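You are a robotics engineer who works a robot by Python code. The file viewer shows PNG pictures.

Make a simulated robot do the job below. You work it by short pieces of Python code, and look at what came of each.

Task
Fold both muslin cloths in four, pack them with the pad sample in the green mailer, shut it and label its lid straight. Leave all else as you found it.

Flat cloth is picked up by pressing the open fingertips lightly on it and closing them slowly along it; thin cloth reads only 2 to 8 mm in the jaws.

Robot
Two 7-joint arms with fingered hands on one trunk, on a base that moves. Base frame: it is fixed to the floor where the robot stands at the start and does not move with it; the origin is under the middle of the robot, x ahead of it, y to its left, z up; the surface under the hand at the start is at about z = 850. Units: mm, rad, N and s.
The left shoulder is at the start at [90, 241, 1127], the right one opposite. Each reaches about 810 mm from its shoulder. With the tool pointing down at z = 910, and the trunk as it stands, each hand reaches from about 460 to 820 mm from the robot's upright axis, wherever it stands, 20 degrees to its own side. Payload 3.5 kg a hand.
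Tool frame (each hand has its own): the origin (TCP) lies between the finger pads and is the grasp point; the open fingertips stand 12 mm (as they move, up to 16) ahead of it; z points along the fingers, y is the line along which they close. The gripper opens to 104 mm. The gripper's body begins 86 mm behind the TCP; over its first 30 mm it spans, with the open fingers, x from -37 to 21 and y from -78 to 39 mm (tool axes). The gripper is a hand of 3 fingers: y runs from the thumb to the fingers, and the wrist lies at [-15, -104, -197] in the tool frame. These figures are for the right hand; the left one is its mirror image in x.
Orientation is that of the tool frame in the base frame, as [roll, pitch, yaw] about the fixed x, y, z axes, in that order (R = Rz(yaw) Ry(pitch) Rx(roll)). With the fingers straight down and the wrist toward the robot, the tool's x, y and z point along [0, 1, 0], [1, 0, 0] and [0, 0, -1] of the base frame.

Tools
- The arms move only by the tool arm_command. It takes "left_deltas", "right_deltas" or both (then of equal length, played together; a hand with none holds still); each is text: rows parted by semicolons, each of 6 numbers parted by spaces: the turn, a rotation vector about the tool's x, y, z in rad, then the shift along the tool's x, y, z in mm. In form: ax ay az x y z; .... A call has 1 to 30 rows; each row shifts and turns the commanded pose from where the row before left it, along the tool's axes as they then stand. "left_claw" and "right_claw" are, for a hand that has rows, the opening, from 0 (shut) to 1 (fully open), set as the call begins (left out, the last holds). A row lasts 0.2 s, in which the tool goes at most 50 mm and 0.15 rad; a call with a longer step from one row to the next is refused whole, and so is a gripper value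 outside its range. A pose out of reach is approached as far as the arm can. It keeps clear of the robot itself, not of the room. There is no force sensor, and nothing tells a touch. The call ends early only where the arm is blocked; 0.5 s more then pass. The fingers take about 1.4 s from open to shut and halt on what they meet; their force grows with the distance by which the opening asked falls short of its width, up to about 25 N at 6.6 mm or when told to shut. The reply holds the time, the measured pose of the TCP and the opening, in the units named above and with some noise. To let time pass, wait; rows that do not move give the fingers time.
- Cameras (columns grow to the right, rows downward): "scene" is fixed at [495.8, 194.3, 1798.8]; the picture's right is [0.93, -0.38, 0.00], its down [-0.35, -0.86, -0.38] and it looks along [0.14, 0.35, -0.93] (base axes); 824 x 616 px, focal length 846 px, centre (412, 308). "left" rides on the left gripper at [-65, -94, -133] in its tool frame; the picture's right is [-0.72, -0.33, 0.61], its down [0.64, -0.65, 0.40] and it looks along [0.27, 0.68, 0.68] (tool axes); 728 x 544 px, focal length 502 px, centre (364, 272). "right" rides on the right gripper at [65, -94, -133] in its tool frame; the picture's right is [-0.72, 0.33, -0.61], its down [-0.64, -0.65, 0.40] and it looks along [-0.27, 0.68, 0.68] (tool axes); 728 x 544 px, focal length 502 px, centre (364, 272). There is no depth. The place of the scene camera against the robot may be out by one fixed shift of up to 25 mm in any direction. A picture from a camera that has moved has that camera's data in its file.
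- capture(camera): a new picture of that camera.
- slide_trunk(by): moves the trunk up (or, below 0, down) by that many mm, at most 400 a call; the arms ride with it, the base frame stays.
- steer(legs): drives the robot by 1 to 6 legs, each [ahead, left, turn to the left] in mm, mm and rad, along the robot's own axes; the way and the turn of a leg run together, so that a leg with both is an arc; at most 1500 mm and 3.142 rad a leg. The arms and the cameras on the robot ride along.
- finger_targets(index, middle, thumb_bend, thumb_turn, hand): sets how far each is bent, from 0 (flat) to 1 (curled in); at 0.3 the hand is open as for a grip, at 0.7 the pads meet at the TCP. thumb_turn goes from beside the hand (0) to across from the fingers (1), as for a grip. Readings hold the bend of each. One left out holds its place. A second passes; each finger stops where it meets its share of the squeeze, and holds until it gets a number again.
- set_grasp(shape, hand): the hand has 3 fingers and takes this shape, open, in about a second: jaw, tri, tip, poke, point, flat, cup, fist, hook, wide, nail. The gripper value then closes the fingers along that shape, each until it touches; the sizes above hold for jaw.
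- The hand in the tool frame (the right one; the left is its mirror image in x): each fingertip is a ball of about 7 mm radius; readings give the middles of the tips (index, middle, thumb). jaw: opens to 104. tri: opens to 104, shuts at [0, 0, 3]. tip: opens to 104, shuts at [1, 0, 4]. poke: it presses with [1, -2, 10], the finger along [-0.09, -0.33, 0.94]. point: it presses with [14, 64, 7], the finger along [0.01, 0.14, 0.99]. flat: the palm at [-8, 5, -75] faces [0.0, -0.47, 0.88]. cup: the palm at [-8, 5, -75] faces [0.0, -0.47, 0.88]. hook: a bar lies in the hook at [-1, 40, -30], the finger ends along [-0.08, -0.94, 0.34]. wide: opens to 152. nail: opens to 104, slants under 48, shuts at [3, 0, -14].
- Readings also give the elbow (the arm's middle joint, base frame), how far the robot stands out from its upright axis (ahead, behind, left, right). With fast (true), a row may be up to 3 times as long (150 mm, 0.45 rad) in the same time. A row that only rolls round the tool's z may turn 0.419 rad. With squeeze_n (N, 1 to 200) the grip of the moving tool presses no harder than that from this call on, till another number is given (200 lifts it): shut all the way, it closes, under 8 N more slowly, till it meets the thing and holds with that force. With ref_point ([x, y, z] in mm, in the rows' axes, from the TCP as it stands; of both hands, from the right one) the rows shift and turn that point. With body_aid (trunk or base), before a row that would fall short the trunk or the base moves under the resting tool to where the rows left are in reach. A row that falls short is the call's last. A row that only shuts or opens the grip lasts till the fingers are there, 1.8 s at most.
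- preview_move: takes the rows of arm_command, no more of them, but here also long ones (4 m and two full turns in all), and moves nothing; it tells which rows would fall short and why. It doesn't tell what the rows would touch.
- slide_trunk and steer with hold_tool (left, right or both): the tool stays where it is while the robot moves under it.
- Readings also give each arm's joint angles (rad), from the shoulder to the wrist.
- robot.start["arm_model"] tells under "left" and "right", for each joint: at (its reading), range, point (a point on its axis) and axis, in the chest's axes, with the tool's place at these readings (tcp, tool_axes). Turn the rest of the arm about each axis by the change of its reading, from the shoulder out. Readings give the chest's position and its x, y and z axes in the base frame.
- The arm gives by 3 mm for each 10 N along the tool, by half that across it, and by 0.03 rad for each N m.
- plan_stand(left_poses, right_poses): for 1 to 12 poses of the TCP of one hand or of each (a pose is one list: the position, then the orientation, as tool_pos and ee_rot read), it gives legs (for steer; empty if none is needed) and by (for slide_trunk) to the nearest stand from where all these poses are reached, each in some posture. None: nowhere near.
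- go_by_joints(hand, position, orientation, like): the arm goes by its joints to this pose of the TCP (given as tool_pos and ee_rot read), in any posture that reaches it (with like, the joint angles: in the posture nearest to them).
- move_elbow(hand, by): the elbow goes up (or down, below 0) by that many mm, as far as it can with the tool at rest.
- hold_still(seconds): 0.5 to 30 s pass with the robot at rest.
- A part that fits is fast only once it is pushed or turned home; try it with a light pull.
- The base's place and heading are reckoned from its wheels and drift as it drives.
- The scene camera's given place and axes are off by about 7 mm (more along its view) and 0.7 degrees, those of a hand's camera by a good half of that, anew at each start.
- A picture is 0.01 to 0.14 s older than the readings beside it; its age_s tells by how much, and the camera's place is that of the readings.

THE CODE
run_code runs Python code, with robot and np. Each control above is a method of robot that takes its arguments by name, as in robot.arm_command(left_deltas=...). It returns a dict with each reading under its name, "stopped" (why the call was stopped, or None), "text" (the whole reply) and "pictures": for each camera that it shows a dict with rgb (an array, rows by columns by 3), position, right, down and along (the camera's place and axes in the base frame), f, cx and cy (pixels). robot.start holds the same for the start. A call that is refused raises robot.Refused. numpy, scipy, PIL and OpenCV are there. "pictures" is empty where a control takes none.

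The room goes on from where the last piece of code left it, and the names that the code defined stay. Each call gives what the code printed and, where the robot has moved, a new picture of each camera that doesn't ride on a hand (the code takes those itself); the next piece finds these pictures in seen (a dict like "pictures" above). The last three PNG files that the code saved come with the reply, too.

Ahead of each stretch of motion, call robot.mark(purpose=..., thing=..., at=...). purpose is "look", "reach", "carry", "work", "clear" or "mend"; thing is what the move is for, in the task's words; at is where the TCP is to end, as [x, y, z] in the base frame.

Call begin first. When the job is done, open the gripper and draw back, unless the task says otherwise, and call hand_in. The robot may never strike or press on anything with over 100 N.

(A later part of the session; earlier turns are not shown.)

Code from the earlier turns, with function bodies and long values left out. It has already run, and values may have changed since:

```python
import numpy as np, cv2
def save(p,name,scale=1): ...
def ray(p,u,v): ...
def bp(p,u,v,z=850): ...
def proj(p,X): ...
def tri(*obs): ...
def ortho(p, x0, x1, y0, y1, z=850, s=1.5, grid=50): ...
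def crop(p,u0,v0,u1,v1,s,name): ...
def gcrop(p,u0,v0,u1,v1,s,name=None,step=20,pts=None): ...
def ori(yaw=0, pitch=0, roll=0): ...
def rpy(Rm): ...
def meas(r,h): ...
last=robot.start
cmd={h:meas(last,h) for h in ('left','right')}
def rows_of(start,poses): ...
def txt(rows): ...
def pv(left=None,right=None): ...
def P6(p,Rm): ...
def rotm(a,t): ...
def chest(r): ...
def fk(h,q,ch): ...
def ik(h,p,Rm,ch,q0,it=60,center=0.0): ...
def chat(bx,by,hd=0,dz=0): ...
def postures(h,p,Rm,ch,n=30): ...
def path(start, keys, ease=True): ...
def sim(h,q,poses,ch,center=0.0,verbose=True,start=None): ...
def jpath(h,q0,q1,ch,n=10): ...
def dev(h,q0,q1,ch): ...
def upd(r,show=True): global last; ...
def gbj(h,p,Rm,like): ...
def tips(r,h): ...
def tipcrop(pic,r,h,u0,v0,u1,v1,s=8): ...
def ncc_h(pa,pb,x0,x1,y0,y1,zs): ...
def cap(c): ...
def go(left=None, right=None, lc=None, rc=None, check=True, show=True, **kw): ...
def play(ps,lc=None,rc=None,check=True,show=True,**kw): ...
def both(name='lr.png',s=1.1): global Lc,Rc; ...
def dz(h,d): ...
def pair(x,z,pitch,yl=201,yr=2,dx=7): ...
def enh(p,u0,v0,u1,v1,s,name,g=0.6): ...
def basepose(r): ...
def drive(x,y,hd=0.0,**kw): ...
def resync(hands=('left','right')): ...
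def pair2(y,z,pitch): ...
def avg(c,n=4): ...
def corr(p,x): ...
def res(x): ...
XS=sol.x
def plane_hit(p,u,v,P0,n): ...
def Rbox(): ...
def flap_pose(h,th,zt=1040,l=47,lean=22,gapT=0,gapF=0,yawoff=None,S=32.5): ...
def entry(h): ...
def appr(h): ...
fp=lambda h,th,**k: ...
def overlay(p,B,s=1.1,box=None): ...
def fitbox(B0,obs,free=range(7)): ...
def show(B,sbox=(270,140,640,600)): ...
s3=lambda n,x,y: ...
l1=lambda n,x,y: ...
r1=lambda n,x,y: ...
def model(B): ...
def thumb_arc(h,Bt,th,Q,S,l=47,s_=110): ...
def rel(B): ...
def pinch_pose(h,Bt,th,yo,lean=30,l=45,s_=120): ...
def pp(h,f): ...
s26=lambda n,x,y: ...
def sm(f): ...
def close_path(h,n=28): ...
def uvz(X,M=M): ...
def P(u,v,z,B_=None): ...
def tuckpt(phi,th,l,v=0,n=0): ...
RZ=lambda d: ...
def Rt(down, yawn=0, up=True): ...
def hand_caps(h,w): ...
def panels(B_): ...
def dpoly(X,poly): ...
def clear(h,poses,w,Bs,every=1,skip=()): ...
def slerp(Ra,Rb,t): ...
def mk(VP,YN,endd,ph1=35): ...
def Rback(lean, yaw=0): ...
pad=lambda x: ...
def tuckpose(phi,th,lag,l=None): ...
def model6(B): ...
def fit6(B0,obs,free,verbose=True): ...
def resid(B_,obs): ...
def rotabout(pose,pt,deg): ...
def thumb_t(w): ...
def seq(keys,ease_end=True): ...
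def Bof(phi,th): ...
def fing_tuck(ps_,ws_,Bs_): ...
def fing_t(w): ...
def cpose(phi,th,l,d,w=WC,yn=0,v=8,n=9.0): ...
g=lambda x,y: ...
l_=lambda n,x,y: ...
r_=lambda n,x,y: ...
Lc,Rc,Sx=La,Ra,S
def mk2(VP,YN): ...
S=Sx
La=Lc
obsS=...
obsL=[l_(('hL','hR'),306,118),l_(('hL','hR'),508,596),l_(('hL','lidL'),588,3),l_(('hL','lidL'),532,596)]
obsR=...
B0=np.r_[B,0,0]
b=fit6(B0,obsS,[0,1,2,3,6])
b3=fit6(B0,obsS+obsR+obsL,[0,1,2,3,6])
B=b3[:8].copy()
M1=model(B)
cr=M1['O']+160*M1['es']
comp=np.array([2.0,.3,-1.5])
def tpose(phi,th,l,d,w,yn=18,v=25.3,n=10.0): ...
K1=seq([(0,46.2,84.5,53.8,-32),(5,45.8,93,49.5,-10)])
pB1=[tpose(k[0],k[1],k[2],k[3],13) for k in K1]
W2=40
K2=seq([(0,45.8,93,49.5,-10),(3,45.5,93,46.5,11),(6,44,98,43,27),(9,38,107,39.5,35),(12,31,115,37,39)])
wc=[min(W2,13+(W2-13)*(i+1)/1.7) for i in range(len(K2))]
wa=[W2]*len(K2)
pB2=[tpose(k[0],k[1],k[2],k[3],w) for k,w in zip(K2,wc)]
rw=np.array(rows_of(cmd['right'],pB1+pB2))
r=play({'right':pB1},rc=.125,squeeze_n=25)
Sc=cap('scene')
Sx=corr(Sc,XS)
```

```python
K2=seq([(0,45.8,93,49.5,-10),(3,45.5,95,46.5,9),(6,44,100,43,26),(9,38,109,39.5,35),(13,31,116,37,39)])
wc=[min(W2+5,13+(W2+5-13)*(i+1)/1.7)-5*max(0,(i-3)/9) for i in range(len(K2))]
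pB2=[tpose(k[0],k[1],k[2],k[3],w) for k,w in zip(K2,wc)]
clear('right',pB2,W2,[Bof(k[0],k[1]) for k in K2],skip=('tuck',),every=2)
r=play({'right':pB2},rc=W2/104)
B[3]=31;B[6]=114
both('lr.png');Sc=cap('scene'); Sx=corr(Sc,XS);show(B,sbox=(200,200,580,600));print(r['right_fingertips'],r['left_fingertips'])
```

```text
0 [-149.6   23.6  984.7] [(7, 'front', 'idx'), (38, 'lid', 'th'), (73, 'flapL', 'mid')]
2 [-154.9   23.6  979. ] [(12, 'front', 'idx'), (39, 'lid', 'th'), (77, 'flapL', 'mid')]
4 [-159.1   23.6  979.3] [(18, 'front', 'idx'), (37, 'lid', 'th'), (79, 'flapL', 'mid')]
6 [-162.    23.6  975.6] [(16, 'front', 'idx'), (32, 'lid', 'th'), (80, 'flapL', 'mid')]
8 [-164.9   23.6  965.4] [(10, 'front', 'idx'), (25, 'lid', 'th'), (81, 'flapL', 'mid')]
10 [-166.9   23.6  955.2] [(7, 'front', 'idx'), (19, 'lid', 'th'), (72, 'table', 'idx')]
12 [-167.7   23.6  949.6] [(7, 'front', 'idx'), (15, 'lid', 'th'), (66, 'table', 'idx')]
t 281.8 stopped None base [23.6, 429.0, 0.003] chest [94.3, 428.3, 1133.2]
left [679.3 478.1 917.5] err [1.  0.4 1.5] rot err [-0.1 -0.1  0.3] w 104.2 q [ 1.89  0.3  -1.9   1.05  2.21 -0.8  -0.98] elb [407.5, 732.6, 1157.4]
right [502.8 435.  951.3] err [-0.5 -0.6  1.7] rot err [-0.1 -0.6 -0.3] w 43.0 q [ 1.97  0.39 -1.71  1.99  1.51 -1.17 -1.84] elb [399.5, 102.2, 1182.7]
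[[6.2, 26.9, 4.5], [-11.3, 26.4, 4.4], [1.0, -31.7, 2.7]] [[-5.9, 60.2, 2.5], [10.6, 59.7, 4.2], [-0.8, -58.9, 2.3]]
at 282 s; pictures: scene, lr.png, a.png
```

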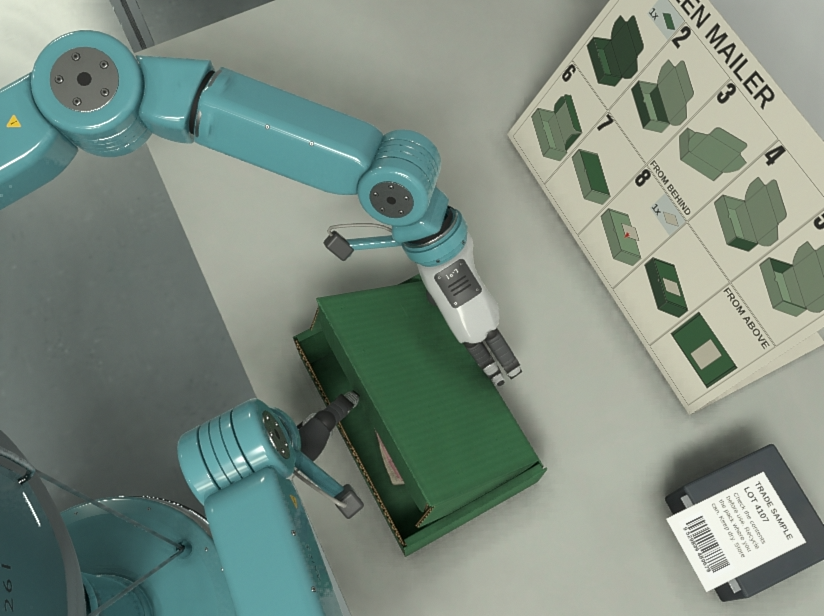

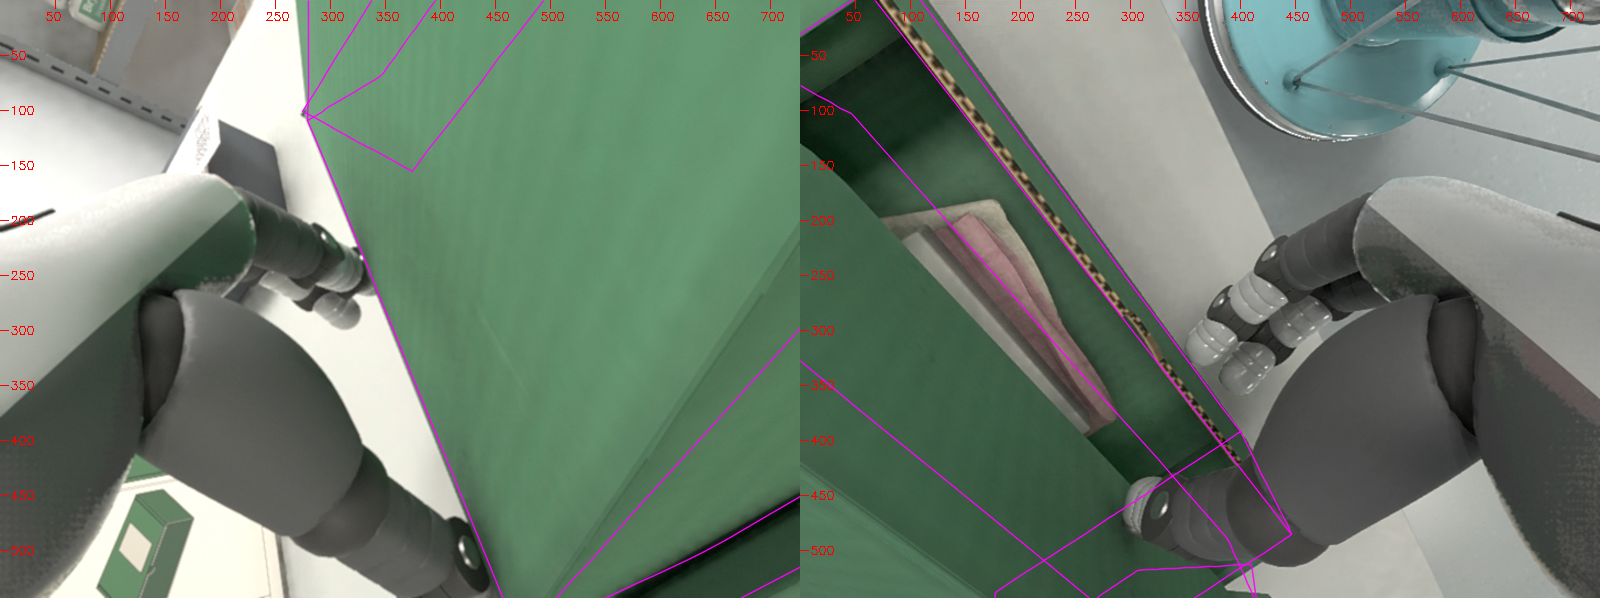

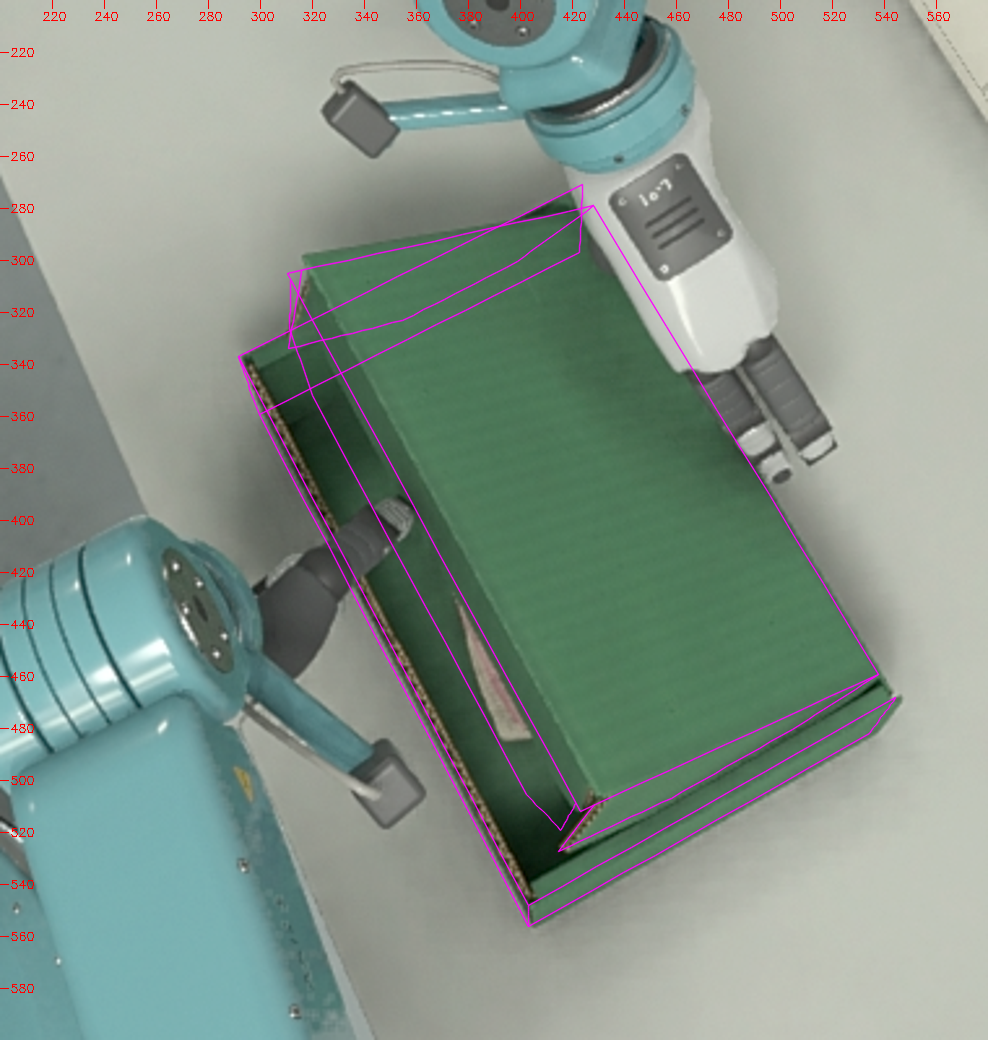

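```python
Sa=avg('scene');S=corr(Sa,XS);La=avg('left');Ra=avg('right')
gcrop(Ra,0,0,560,544,2,'b.png',step=40,pts=list(tips(last,'right')))
obsS=[(S,n,*g(x,y)) for n,x,y in [('BRt',902,699),('FRb',532,924),('lidL',303,255),('lidR',594,797),('hR',880,679),('tipR',560,850),('FLt',241,356),(('t2L','t2R'),456,597),(('t2L','t2R'),531,738)]]
obsL=[l_(('hL','hR'),305,118),l_(('hL','hR'),502,596),l_(('hL','lidL'),797,228),l_(('hL','lidL'),545,596),l_(('hR','lidR'),297,3)]
obsR=[r_(('t2L','t2R'),850,186),r_(('t2L','t2R'),1125,477),r_(('t0L','t0R'),802,465),r_(('t0L','t0R'),980,596),r_(('FLt','FRt'),890,3),r_(('FLt','FRt'),1243,455),r_(('FLb','FRb'),935,3),r_(('FLb','FRb'),1245,440)]
B0=np.r_[B,0,0]
b=fit6(B0,obsS,[0,1,2,3,6]);resid(b,obsS+obsR+obsL)
b3=fit6(B0,obsS+obsR+obsL,[0,1,2,3,6]);resid(b3,obsS+obsR+obsL)
B=b3[:8].copy();M1=model(B);cr=M1['O']+160*M1['es']
print([(uvz(t,M1),round((t-cr)@M1['dT'],1),round(np.cross(M1['dT'],t-cr)@M1['ev'],1)) for t in tips(last,'right')],uvz(M1['t2L'],M1))
```

```text
B [673.7 429.8   6.   34.8  90.   90.  121.7   0.    0.    0. ] rms 0.62
scene BRt 1.6 | scene FRb 1.5 | scene lidL 0.7 | scene lidR 1.1 | scene hR 1.0 | scene tipR 1.6 | scene FLt 0.8 | scene ('t2L', 't2R') -0.1 | scene ('t2L', 't2R') 0.1 | right ('t2L', 't2R') 2.0 | right ('t2L', 't2R') 2.2 | right ('t0L', 't0R') 0.4 | right ('t0L', 't0R') 0.2 | right ('FLt', 'FRt') 2.8 | right ('FLt', 'FRt') 5.6 | right ('FLb', 'FRb') 3.7 | right ('FLb', 'FRb') 1.1 | left ('hL', 'hR') -0.6 | left ('hL', 'hR') 1.4 | left ('hL', 'lidL') -0.8 | left ('hL', 'lidL') 0.5 | left ('hR', 'lidR') -1.1 | 
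B [672.4 429.8   6.2  35.2  90.   90.  121.5   0.    0.    0. ] rms 1.17
scene BRt 2.6 | scene FRb 2.5 | scene lidL 1.4 | scene lidR 1.2 | scene hR 0.7 | scene tipR 0.8 | scene FLt 0.9 | scene ('t2L', 't2R') -1.3 | scene ('t2L', 't2R') -1.0 | right ('t2L', 't2R') 1.3 | right ('t2L', 't2R') 1.2 | right ('t0L', 't0R') 0.6 | right ('t0L', 't0R') 0.3 | right ('FLt', 'FRt') 1.7 | right ('FLt', 'FRt') 4.0 | right ('FLb', 'FRb') 2.7 | right ('FLb', 'FRb') -0.6 | left ('hL', 'hR') -1.4 | left ('hL', 'hR') 0.0 | left ('hL', 'lidL') -0.7 | left ('hL', 'lidL') 0.1 | left ('hR', 'lidR') -1.3 | 
[(array([-179.8,   19.1,  926.4]), np.float64(93.8), np.float64(43.2)), (array([-183.9,   35.6,  930.2]), np.float64(90.2), np.float64(47.5)), (array([-146.1,   23.5,  974.3]), np.float64(43.7), np.float64(12.5))] [-135.2   92.   947.4]
at 282 s; pictures: b.png
```

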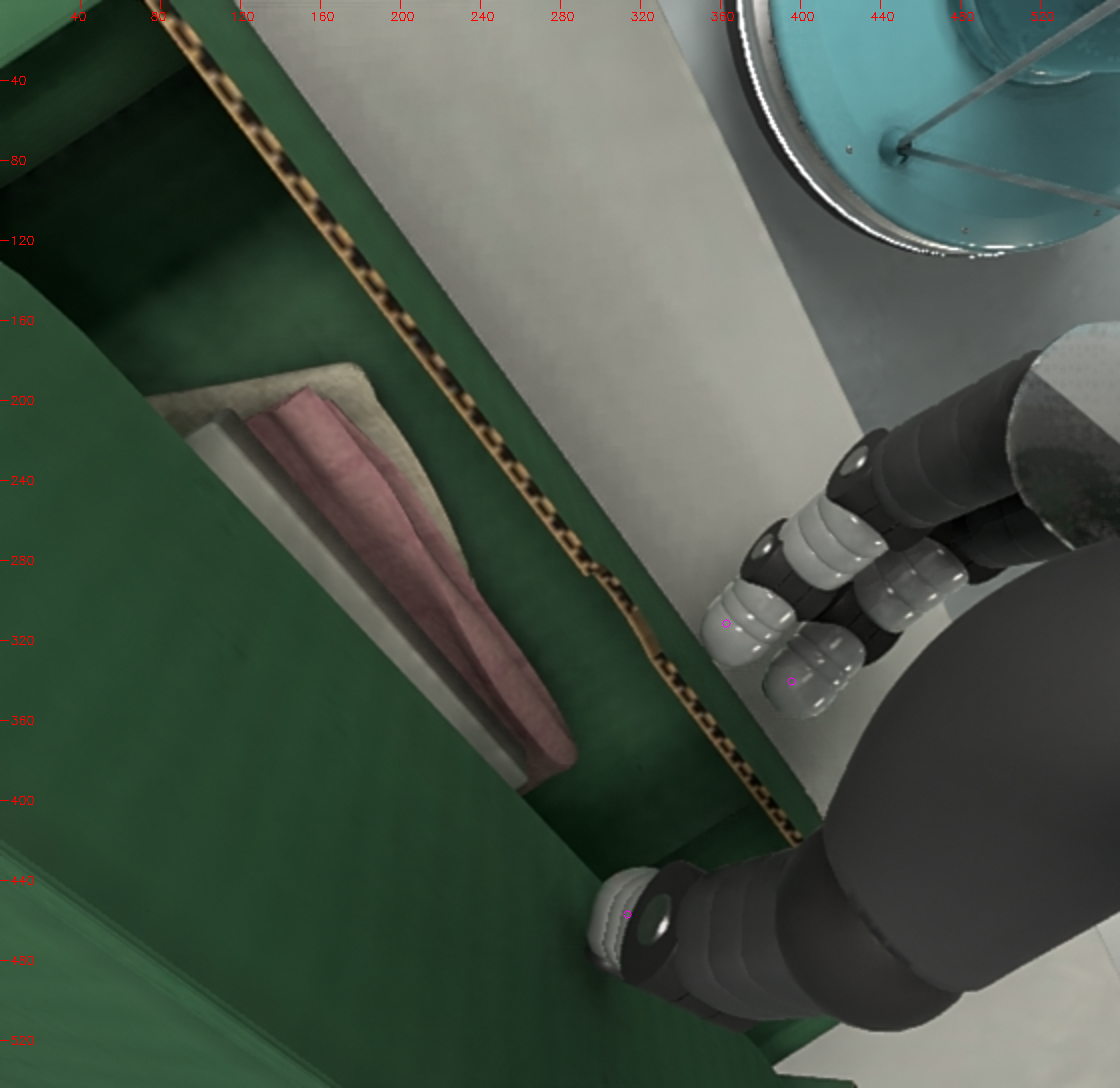

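```python
tt=np.array(last['right_fingertips'][2]);Qc=cmd['right'][1]
T0=cmd['right'][0]+Qc@tt;ref=tuckpt(B[3],B[6],43.7,23.5,12.5);offT=T0-ref;print(offT)
K3=seq([(0,35.2,121.5,43.7),(4,27.5,112,43.7),(8,20,104.5,43.7)])
pB3=[(tuckpt(k[0],k[1],k[2],23.5,12.5)+offT-Qc@tt,Qc) for k in K3]
clear('right',pB3,43,[Bof(k[0],k[1]) for k in K3],skip=('tuck',),every=2)
robot.mark(purpose='work',thing='tuck flap of the mailer: slide it down inside the front wall',at=[round(float(x)) for x in pB3[-1][0]])
r=play({'right':pB3})
B[3]=20;B[6]=104.5
both('lr.png');Sc=cap('scene'); Sx=corr(Sc,XS);show(B,sbox=(200,200,580,600));print(r['right_fingertips'],r['left_fingertips'])
```

```text
[ 0.67  0.63 -2.  ]
0 [-169.    24.1  947.7] [(10, 'front', 'idx'), (25, 'lid', 'th'), (63, 'table', 'idx')]
2 [-176.7   24.1  937.2] [(17, 'front', 'idx'), (25, 'lid', 'th'), (53, 'table', 'idx')]
4 [-182.9   24.1  926.2] [(13, 'front', 'th'), (26, 'lid', 'th'), (42, 'table', 'idx')]
6 [-187.7   24.1  914.7] [(2, 'front', 'th'), (25, 'lid', 'th'), (30, 'table', 'idx')]
7 [-188.4   24.1  912.6] [(0, 'front', 'th'), (25, 'lid', 'th'), (28, 'table', 'idx')]
t 283.9 stopped None base [23.6, 429.0, 0.003] chest [92.6, 429.3, 1136.0]
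left [676.9 477.2 916. ] err [-1.4 -0.5  0. ] rot err [ 0.   0.  -0.1] w 104.2 q [ 1.88  0.3  -1.9   1.04  2.21 -0.8  -0.99] elb [410.0, 733.6, 1159.0]
right [483.7 432.2 912.7] err [ 1.3 -1.1  0.1] rot err [ 0.  -0.2 -0.3] w 40.8 q [ 1.9   0.39 -1.77  2.06  1.38 -1.12 -1.74] elb [397.9, 100.4, 1167.3]
[[6.2, 26.9, 4.5], [-11.3, 26.4, 4.4], [0.7, -28.1, 2.3]] [[-7.1, 59.7, 1.7], [10.6, 59.7, 4.2], [-0.8, -58.9, 2.3]]
at 284 s; pictures: scene, lr.png, a.png
```

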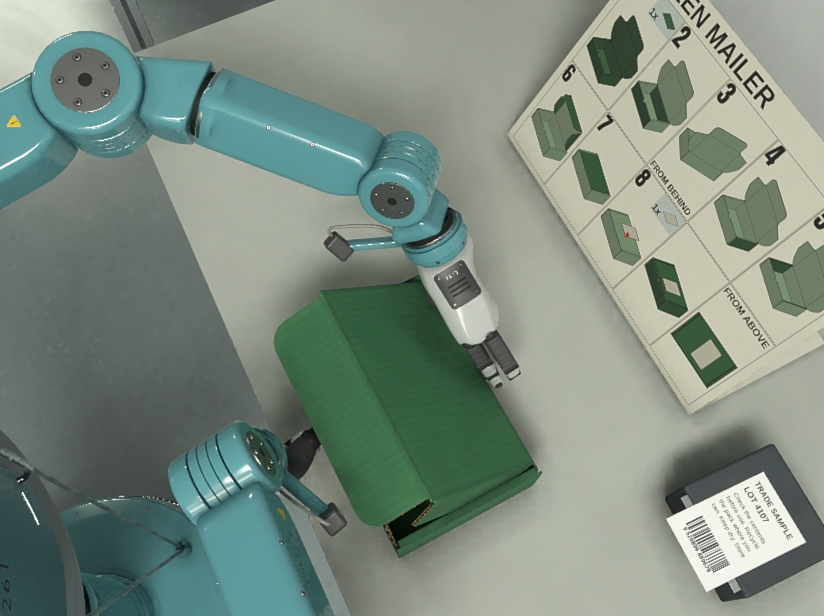

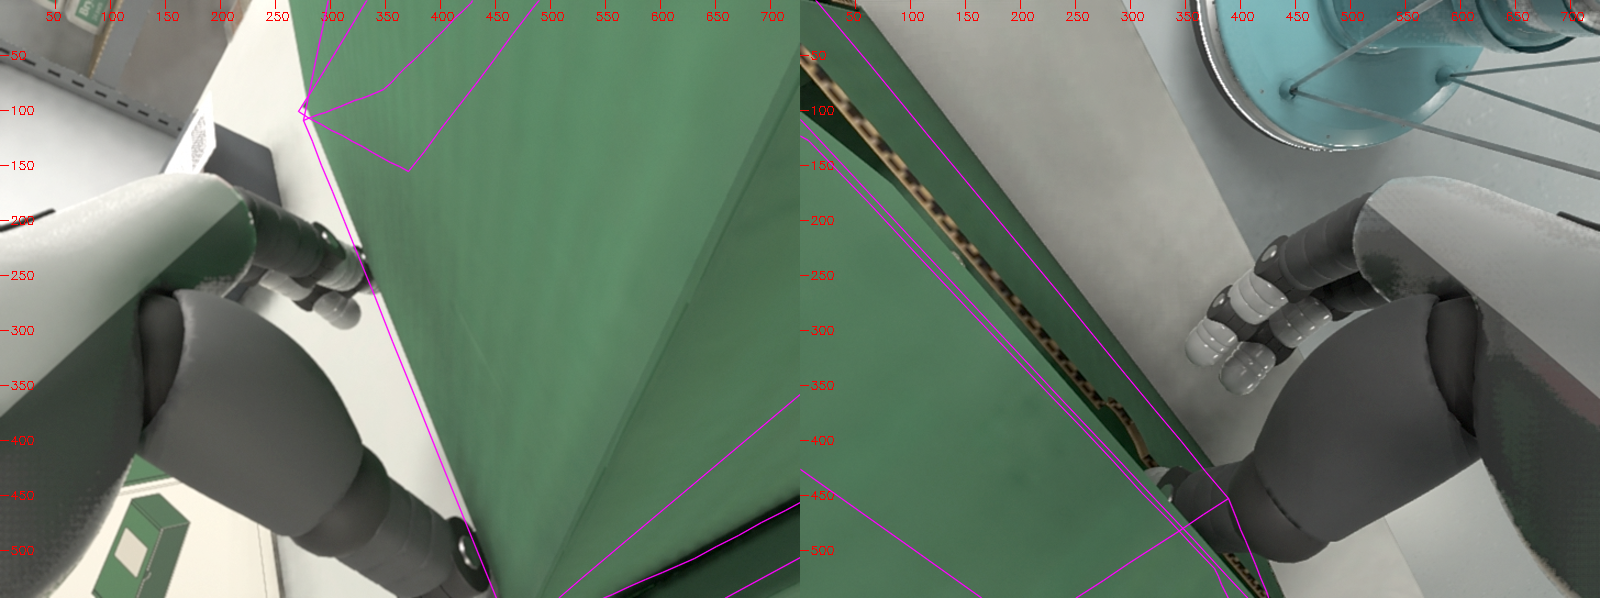

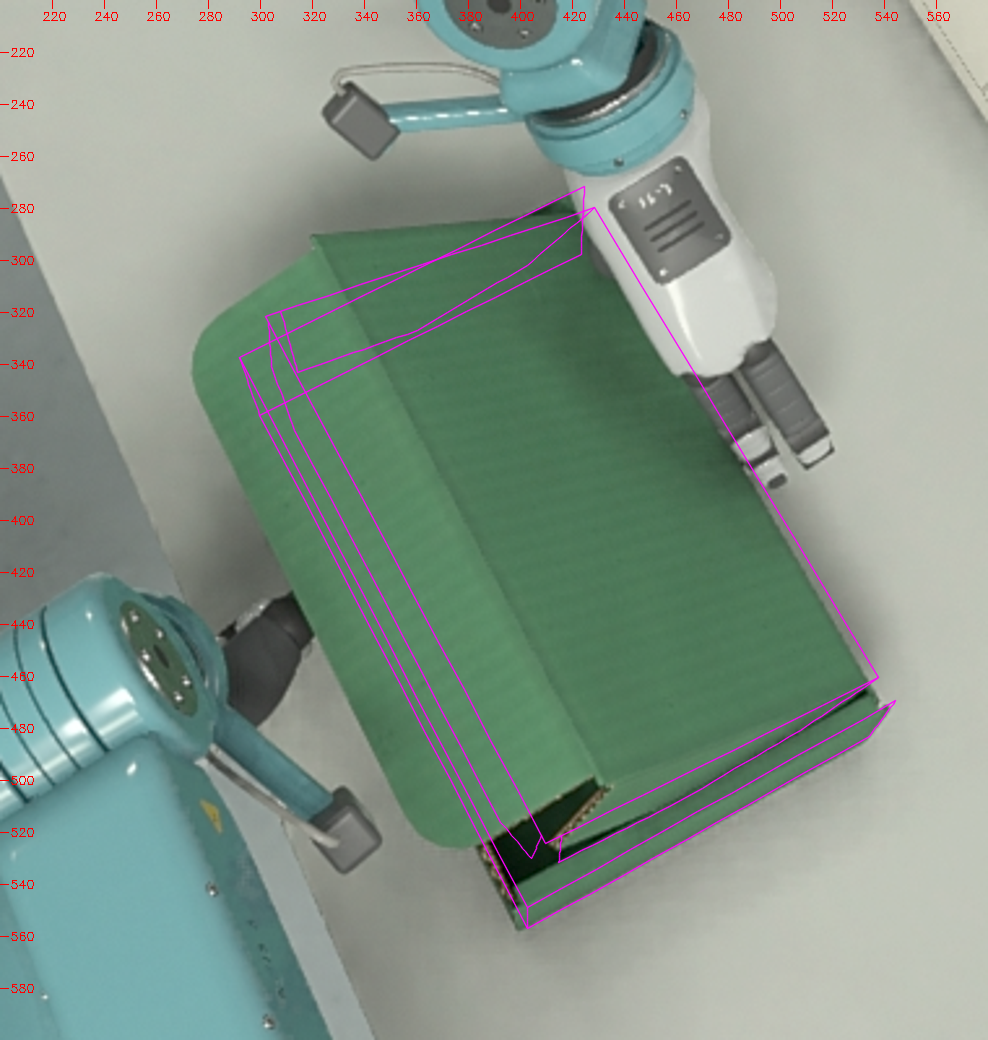

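```python
S=Sx;La=Lc;Ra=Rc
obsS=[(S,n,*g(x,y)) for n,x,y in [('BRt',890,704),('FRb',519,931),('lidL',312,236),('lidR',602,783),('t0R',594,777),('hR',867,685),('tipR',555,846),(('t2L','t2R'),197,400),(('t2L','t2R'),410,818)]]
obsL=[l_(('hL','hR'),310,113),l_(('hL','hR'),510,596),l_(('hL','lidL'),797,62),l_(('hL','lidL'),535,596),l_(('hR','lidR'),290,3)]
obsR=[r_(('t2L','t2R'),895,185),r_(('t2L','t2R'),1150,475),r_(('t2L','t2R'),1255,596),r_(('FLt','FRt'),805,50),r_(('FLt','FRt'),1100,400),r_(('FLb','FRb'),858,3),r_(('FLb','FRb'),1215,455)]
B0=np.r_[B,0,0];B0[3]=39;B0[6]=68
b=fit6(B0,obsS,[0,1,2,3,6]);resid(b,obsS+obsR+obsL)
b3=fit6(B0,obsS+obsR+obsL,[0,1,2,3,6]);resid(b3,obsS+obsR+obsL)
B=b3[:8].copy();M1=model(B);print(uvz(M1['t2L'],M1))
clear('right',[cmd['right']],41,B)
# finger shape from the hand camera (tool frame), w=43
camT=dict(position=np.array([65,-94,-133.]),right=np.array([-.72,.33,-.61]),down=np.array([-.64,-.65,.40]),along=np.array([-.27,.68,.68]),f=502,cx=371,cy=277)
print(proj(camT,[6.2,26.9,4.5]))
for nm,u,v,x in [('DIP',383,273,15),('PIP',427,230,18)]: print(nm,plane_hit(camT,u,v,[x,0,0],np.array([1.,0,0])).round(1))
print('thumb joint',plane_hit(camT,327,459,[10,0,0],np.array([1.,0,0])).round(1))
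```

```text
B [669.6 429.6   5.6  39.6  90.   90.   64.6   0.    0.    0. ] rms 0.73
scene BRt 1.5 | scene FRb 1.1 | scene lidL 0.8 | scene lidR 1.3 | scene t0R 1.8 | scene hR 1.6 | scene tipR 1.4 | scene ('t2L', 't2R') 0.8 | scene ('t2L', 't2R') -0.9 | right ('t2L', 't2R') 2.5 | right ('t2L', 't2R') 2.3 | right ('t2L', 't2R') 2.1 | right ('FLt', 'FRt') 5.5 | right ('FLt', 'FRt') 4.5 | right ('FLb', 'FRb') 4.6 | right ('FLb', 'FRb') 6.5 | left ('hL', 'hR') 1.0 | left ('hL', 'hR') 1.7 | left ('hL', 'lidL') -1.3 | left ('hL', 'lidL') -0.5 | left ('hR', 'lidR') -0.5 | 
B [666.8 429.3   5.9  40.4  90.   90.   66.3   0.    0.    0. ] rms 1.47
scene BRt 3.6 | scene FRb 2.7 | scene lidL 2.5 | scene lidR 1.9 | scene t0R 1.9 | scene hR 0.7 | scene tipR 1.6 | scene ('t2L', 't2R') -0.5 | scene ('t2L', 't2R') -1.3 | right ('t2L', 't2R') 2.2 | right ('t2L', 't2R') 1.9 | right ('t2L', 't2R') 1.5 | right ('FLt', 'FRt') 3.3 | right ('FLt', 'FRt') 1.8 | right ('FLb', 'FRb') 2.4 | right ('FLb', 'FRb') 3.3 | left ('hL', 'hR') -0.7 | left ('hL', 'hR') -1.0 | left ('hL', 'lidL') -1.2 | left ('hL', 'lidL') -1.5 | left ('hR', 'lidR') -1.2 | 
[-184.8   92.   998.1]
0 [-183.    22.9  912.6] [(-1, 'front', 'th'), (2, 'tuck', 'th'), (29, 'table', 'idx')]
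[366.7  313.81]
DIP [ 15.   28.8 -15.6]
PIP [ 18.   31.9 -40. ]
thumb joint [ 10.  -41.9 -22.9]
at 284 s; pictures: none, as the robot has not moved
```

```python
B[0]=667.8;B[2]=5.8;B[3]=40;B[6]=65.5
WC=68;YC=14;VC=26
eu=model(B)['eu']
def cpose(phi,th,l,d,n=9.0,sh=0,w=WC): 
    Q=Rt(d,YC);return tuckpt(phi,th,l,VC,n)+sh*eu-Q@fing_t(w),Q
p0,Q0=cmd['right']
keysR=[(3,p0-28*eu+[0,0,4],Rt(41,18)),(7,P(-228,22,985),Rt(52,17)),(11,P(-205,24,1052),Rt(68,15)),(15,*cpose(40,65.5,47,78,n=22))]
pr=path(cmd['right'],keysR)
clear('right',pr,41,B,every=1)
KC=seq([(0,40,65.5,47,78,22,0),(3,40,68,47,78,9,0),(7,38.5,92,44,77,8,3),(11,33,111,42,75,7,4.5),(15,26,111,41,75,7,4.5),(19,20,105,41,75,7,4.5)])
pC=[cpose(*k) for k in KC]
def Bsh(k):
    b=Bof(k[0],k[1]);b[:2]+=k[5]*eu[:2];return b
clear('right',pC,WC,[Bsh(k) for k in KC],every=2)
sim('right',last['right_joint angles'],[pr[i] for i in (2,6,10,14)]+[pC[i] for i in (2,6,10,18)],chest(last),center=.05)
pv(right=pr+[pC[i] for i in (2,4,6,8,10,14,18)]);
```

```text
0 [-191.2   22.8  913.3] [(2, 'front', 'th'), (6, 'tuck', 'th'), (30, 'table', 'idx')]
1 [-202.8   22.8  914.6] [(11, 'front', 'th'), (15, 'tuck', 'th'), (31, 'table', 'idx')]
2 [-212.    22.8  916.6] [(20, 'front', 'th'), (21, 'tuck', 'th'), (33, 'table', 'idx')]
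3 [-217.7   22.6  925.4] [(20, 'tuck', 'th'), (28, 'front', 'th'), (43, 'table', 'idx')]
4 [-222.9   22.3  943.5] [(15, 'tuck', 'th'), (42, 'front', 'th'), (62, 'table', 'idx')]
5 [-226.6   22.1  965.2] [(11, 'tuck', 'th'), (60, 'front', 'th'), (80, 'lid', 'th')]
6 [-228.   22.  985.] [(9, 'tuck', 'th'), (75, 'lid', 'th'), (76, 'front', 'th')]
7 [-226.    22.2 1005. ] [(17, 'tuck', 'th'), (69, 'lid', 'th'), (91, 'front', 'th')]
8 [-220.8   22.8 1027. ] [(32, 'tuck', 'th'), (64, 'lid', 'th'), (105, 'front', 'idx')]
9 [-213.5   23.5 1044.7] [(42, 'tuck', 'th'), (60, 'lid', 'th'), (110, 'flapL', 'th')]
10 [-205.   24. 1052.] [(44, 'tuck', 'th'), (54, 'lid', 'th'), (106, 'flapL', 'th')]
11 [-189.9   24.  1050.1] [(34, 'tuck', 'th'), (40, 'lid', 'th'), (98, 'flapL', 'th')]
12 [-167.4   23.6 1045.8] [(19, 'lid', 'th'), (19, 'tuck', 'th'), (89, 'flapL', 'th')]
13 [-146.3   23.  1041.3] [(9, 'lid', 'th'), (9, 'tuck', 'th'), (85, 'flapL', 'th')]
14 [-135.    22.7 1038.9] [(8, 'tuck', 'idx'), (12, 'lid', 'th'), (84, 'flapL', 'mid')]
0 [-133.6   22.7 1035.7] [(8, 'tuck', 'idx'), (21, 'lid', 'th'), (88, 'flapL', 'th')]
2 [-128.8   22.7 1025.2] [(-2, 'tuck', 'idx'), (16, 'lid', 'th'), (78, 'front', 'idx')]
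4 [-123.8   22.7 1016.6] [(-2, 'tuck', 'idx'), (13, 'lid', 'th'), (69, 'front', 'idx')]
6 [-115.5   22.7 1006.1] [(-2, 'tuck', 'idx'), (12, 'lid', 'th'), (59, 'front', 'idx')]
8 [-109.    22.7  995.5] [(-3, 'tuck', 'idx'), (12, 'lid', 'th'), (48, 'front', 'idx')]
10 [-106.4   22.7  986. ] [(-3, 'tuck', 'idx'), (11, 'lid', 'th'), (39, 'front', 'idx')]
12 [-108.9   22.7  977.5] [(-3, 'tuck', 'idx'), (8, 'lid', 'th'), (30, 'front', 'idx')]
14 [-111.    22.7  968.4] [(-3, 'tuck', 'idx'), (5, 'lid', 'th'), (21, 'front', 'idx')]
16 [-114.8   22.7  958.6] [(-3, 'tuck', 'idx'), (0, 'lid', 'th'), (11, 'front', 'idx')]
18 [-117.6   22.7  953. ] [(-3, 'lid', 'th'), (-3, 'tuck', 'idx'), (4, 'front', 'idx')]
   [455. 430. 917.] [ 1.88  0.39 -1.72  2.14  1.39 -1.19 -1.67] e=0.000 elbow [ 400.  100. 1162.] wrist [ 383.  376. 1122.]
   [439. 428. 985.] [ 1.96  0.39 -1.53  2.02  1.79 -1.36 -1.79] e=0.000 elbow [ 397.  102. 1189.] wrist [ 407.  381. 1201.]
   [ 461.  432. 1052.] [ 2.    0.25 -1.42  1.56  2.13 -1.66 -1.98] e=0.000 elbow [ 402.  141. 1207.] wrist [ 489.  399. 1271.]
   [ 531.  438. 1039.] [ 1.95  0.02 -1.46  0.92  2.14 -1.91 -2.29] e=0.000 elbow [ 408.  212. 1192.] wrist [ 596.  412. 1251.]
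   [ 537.  439. 1025.] [ 1.93  0.   -1.46  0.89  2.12 -1.9  -2.32] e=0.000 elbow [ 410.  216. 1184.] wrist [ 602.  412. 1238.]
   [ 551.  440. 1006.] [ 1.9  -0.02 -1.48  0.83  2.07 -1.88 -2.38] e=0.000 elbow [ 410.  224. 1175.] wrist [ 612.  413. 1220.]
   [560. 441. 986.] [ 1.86 -0.02 -1.49  0.84  2.02 -1.83 -2.41] e=0.000 elbow [ 412.  223. 1165.] wrist [ 613.  413. 1201.]
   [549. 440. 953.] [ 1.8   0.04 -1.49  0.97  1.99 -1.76 -2.36] e=0.000 elbow [ 415.  206. 1145.] wrist [ 602.  412. 1168.]
every row is in reach
right fingertips at the last pose, as now bent (base frame): [[525.0, 432.0, 942.0], [522.0, 448.0, 946.0], [576.0, 443.0, 959.0]]
at 284 s; pictures: scene
```

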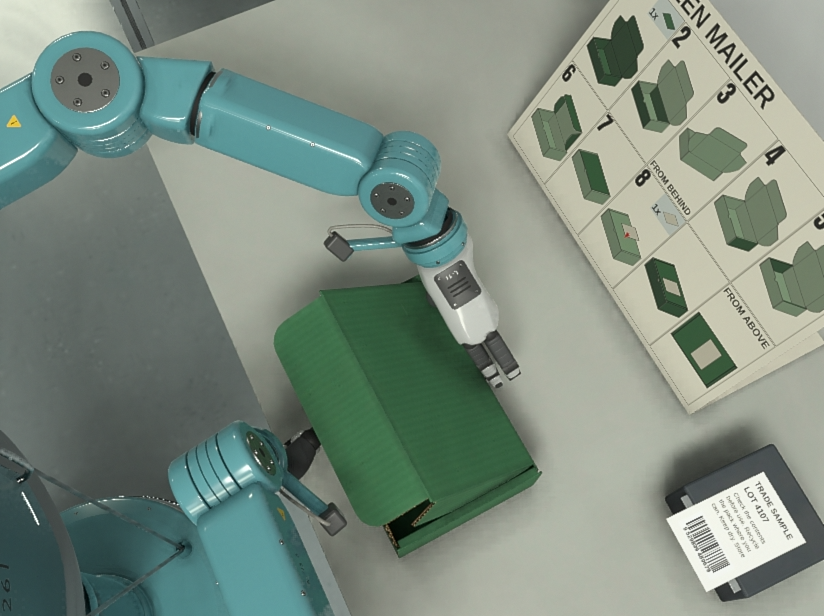

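```python
WC=58
def cpose(phi,th,l,d,n=9.0,sh=0,w=None): 
    Q=Rt(d,YC);return tuckpt(phi,th,l,VC,n)+sh*eu-Q@fing_t(WC if w is None else w),Q
keysR=[(3,p0-29*eu+[0,0,4],Rt(41,18)),(7,P(-231,22,985),Rt(52,17)),(11,P(-205,24,1054),Rt(68,15)),(15,*cpose(40,65.5,47,78,n=24))]
pr=path(cmd['right'],keysR)
KC=seq([(0,40,65.5,47,78,24,0),(3,40,68,47,78,10,0),(7,38.5,92,44,77,9,3),(11,33,111,42,75,8,4.5),(15,26,111,41,72,8,4.5),(19,20,105,41,67,8,4.5)])
clear('right',[cpose(*k) for k in KC],WC,[Bsh(k) for k in KC],every=2)
robot.mark(purpose='mend',thing='tuck flap and lid of the mailer: take the corner from above',at=[round(float(x)) for x in pr[-1][0]])
r=play({'right':pr})
both('lr.png');Sc=cap('scene'); Sx=corr(Sc,XS);show(B,sbox=(200,200,580,600));print(r['right_fingertips'],r['left_fingertips'])
```

```text
0 [-139.2   22.7 1036.2] [(10, 'tuck', 'idx'), (14, 'lid', 'th'), (86, 'flapL', 'th')]
2 [-134.2   22.7 1025. ] [(-1, 'tuck', 'idx'), (9, 'lid', 'th'), (79, 'front', 'idx')]
4 [-129.3   22.7 1016.3] [(-1, 'tuck', 'idx'), (5, 'lid', 'th'), (70, 'front', 'idx')]
6 [-121.2   22.7 1005.6] [(-1, 'tuck', 'idx'), (4, 'lid', 'th'), (59, 'front', 'idx')]
8 [-114.7   22.7  994.5] [(-2, 'tuck', 'idx'), (3, 'lid', 'th'), (48, 'front', 'idx')]
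10 [-112.2   22.7  984.9] [(-2, 'tuck', 'idx'), (3, 'lid', 'th'), (39, 'front', 'idx')]
12 [-115.    22.7  977.2] [(-2, 'tuck', 'idx'), (2, 'lid', 'th'), (30, 'front', 'idx')]
14 [-117.5   22.7  969. ] [(-2, 'tuck', 'idx'), (1, 'lid', 'th'), (21, 'front', 'idx')]
16 [-122.1   22.7  960.8] [(-2, 'tuck', 'idx'), (-1, 'lid', 'th'), (10, 'front', 'idx')]
18 [-125.4   22.7  956.4] [(-2, 'tuck', 'idx'), (-1, 'lid', 'th'), (4, 'front', 'idx')]
t 287.3 stopped None base [23.6, 429.0, 0.003] chest [93.6, 427.8, 1132.5]
left [677.1 477.4 916.3] err [-1.2 -0.3  0.3] rot err [ 0.   0.  -0.1] w 103.6 q [ 1.89  0.3  -1.9   1.05  2.21 -0.8  -0.98] elb [409.2, 734.0, 1156.5]
right [ 526.   437.4 1040.4] err [ 0.5 -0.2  0.7] rot err [-0.3 -0.  -0. ] w 40.6 q [ 2.    0.04 -1.52  0.96  2.22 -1.87 -2.28] elb [406.8, 205.2, 1202.5]
[[6.2, 26.9, 4.5], [-11.3, 26.4, 4.4], [0.7, -28.1, 2.3]] [[-6.7, 58.7, 2.7], [10.6, 59.7, 4.2], [-0.8, -58.9, 2.3]]
at 287 s; pictures: scene, lr.png, a.png
```

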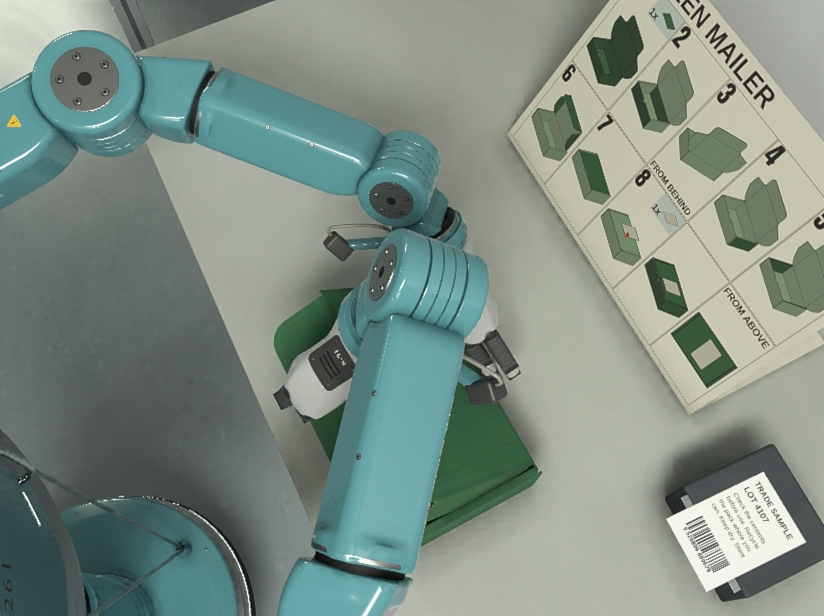

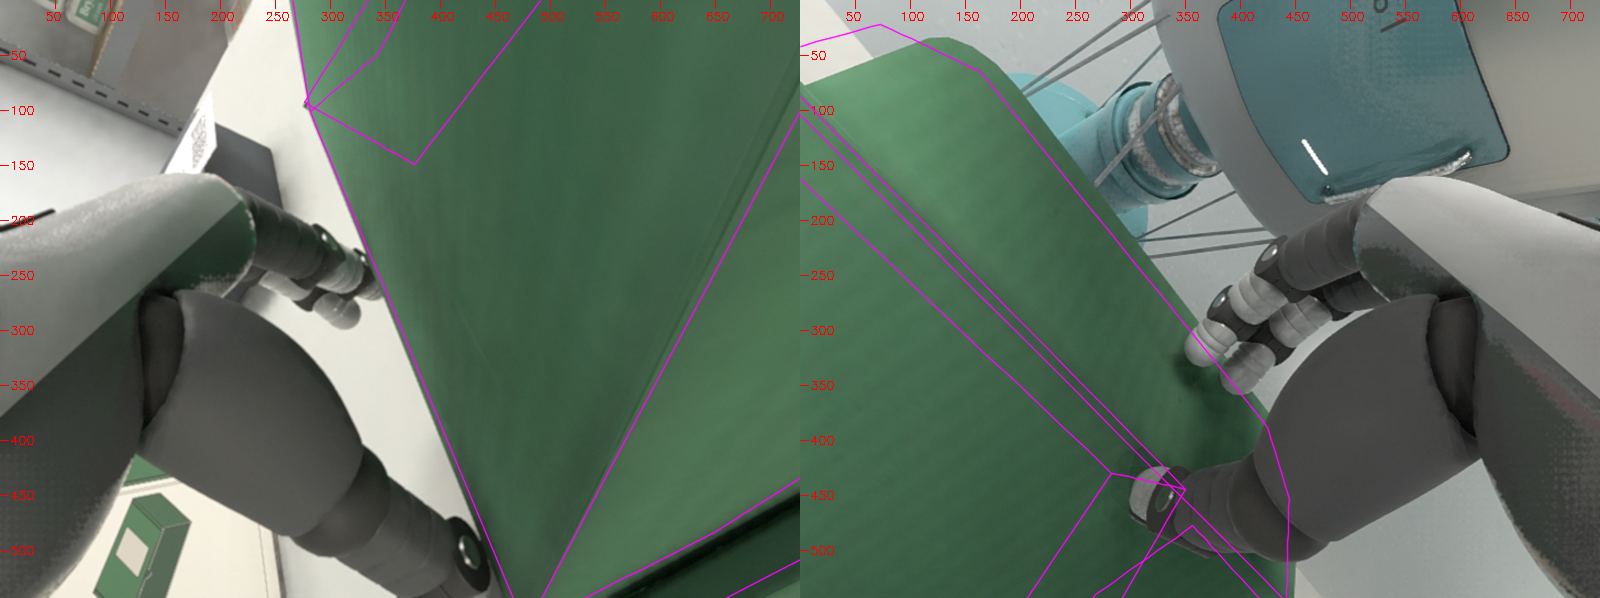

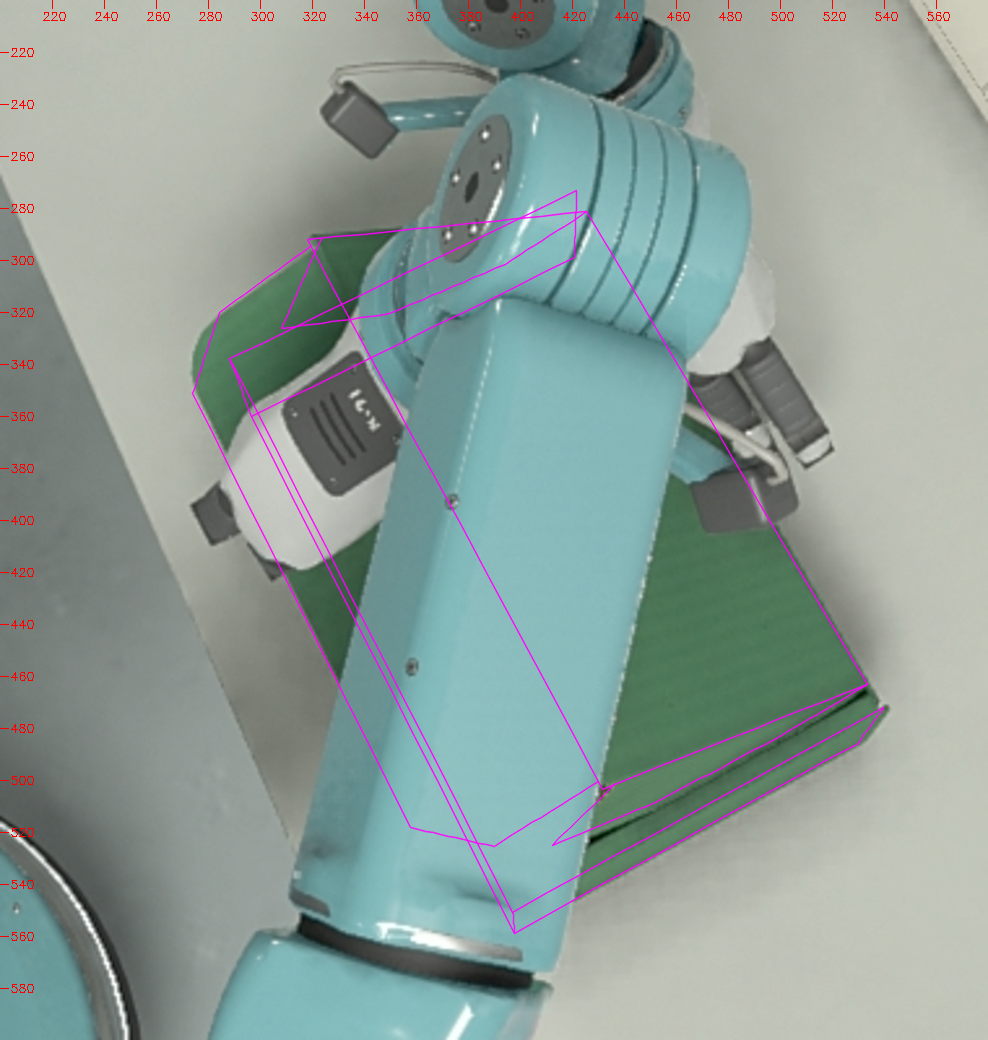

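```python
KC=seq([(0,40,65.5,47,78,24,0),(3,40,68,47,78,10,0),(7,38.5,92,44,77,9,3),(11,33,111,42,75,8,4.5)])
pC=[cpose(*k) for k in KC]
robot.mark(purpose='work',thing='tuck flap of the mailer: push it in over the front wall',at=[round(float(x)) for x in pC[-1][0]])
r=play({'right':pC},rc=WC/104)
B0u=B.copy();B=Bsh(KC[-1])
both('lr.png');Sc=cap('scene'); Sx=corr(Sc,XS);show(B,sbox=(200,200,580,600));print(r['right_fingertips'],r['left_fingertips'])
```

```text
t 290.0 stopped None base [23.6, 429.0, 0.003] chest [93.7, 427.9, 1137.3]
left [677.4 477.7 916.3] err [-0.9  0.   0.3] rot err [0. 0. 0.] w 102.1 q [ 1.88  0.3  -1.9   1.04  2.21 -0.8  -0.99] elb [406.6, 734.4, 1159.0]
right [552.7 438.9 986.5] err [-1.1 -1.6  1.6] rot err [-0.1  0.3 -0.3] w 58.6 q [ 1.9   0.01 -1.57  0.9   2.11 -1.78 -2.39] elb [412.4, 212.5, 1174.1]
[[6.4, 37.5, 3.2], [-11.2, 35.9, 4.0], [-0.2, -37.3, 2.8]] [[-6.7, 58.7, 2.7], [10.6, 59.7, 4.2], [-0.8, -58.9, 2.3]]
at 290 s; pictures: scene, lr.png, a.png
```

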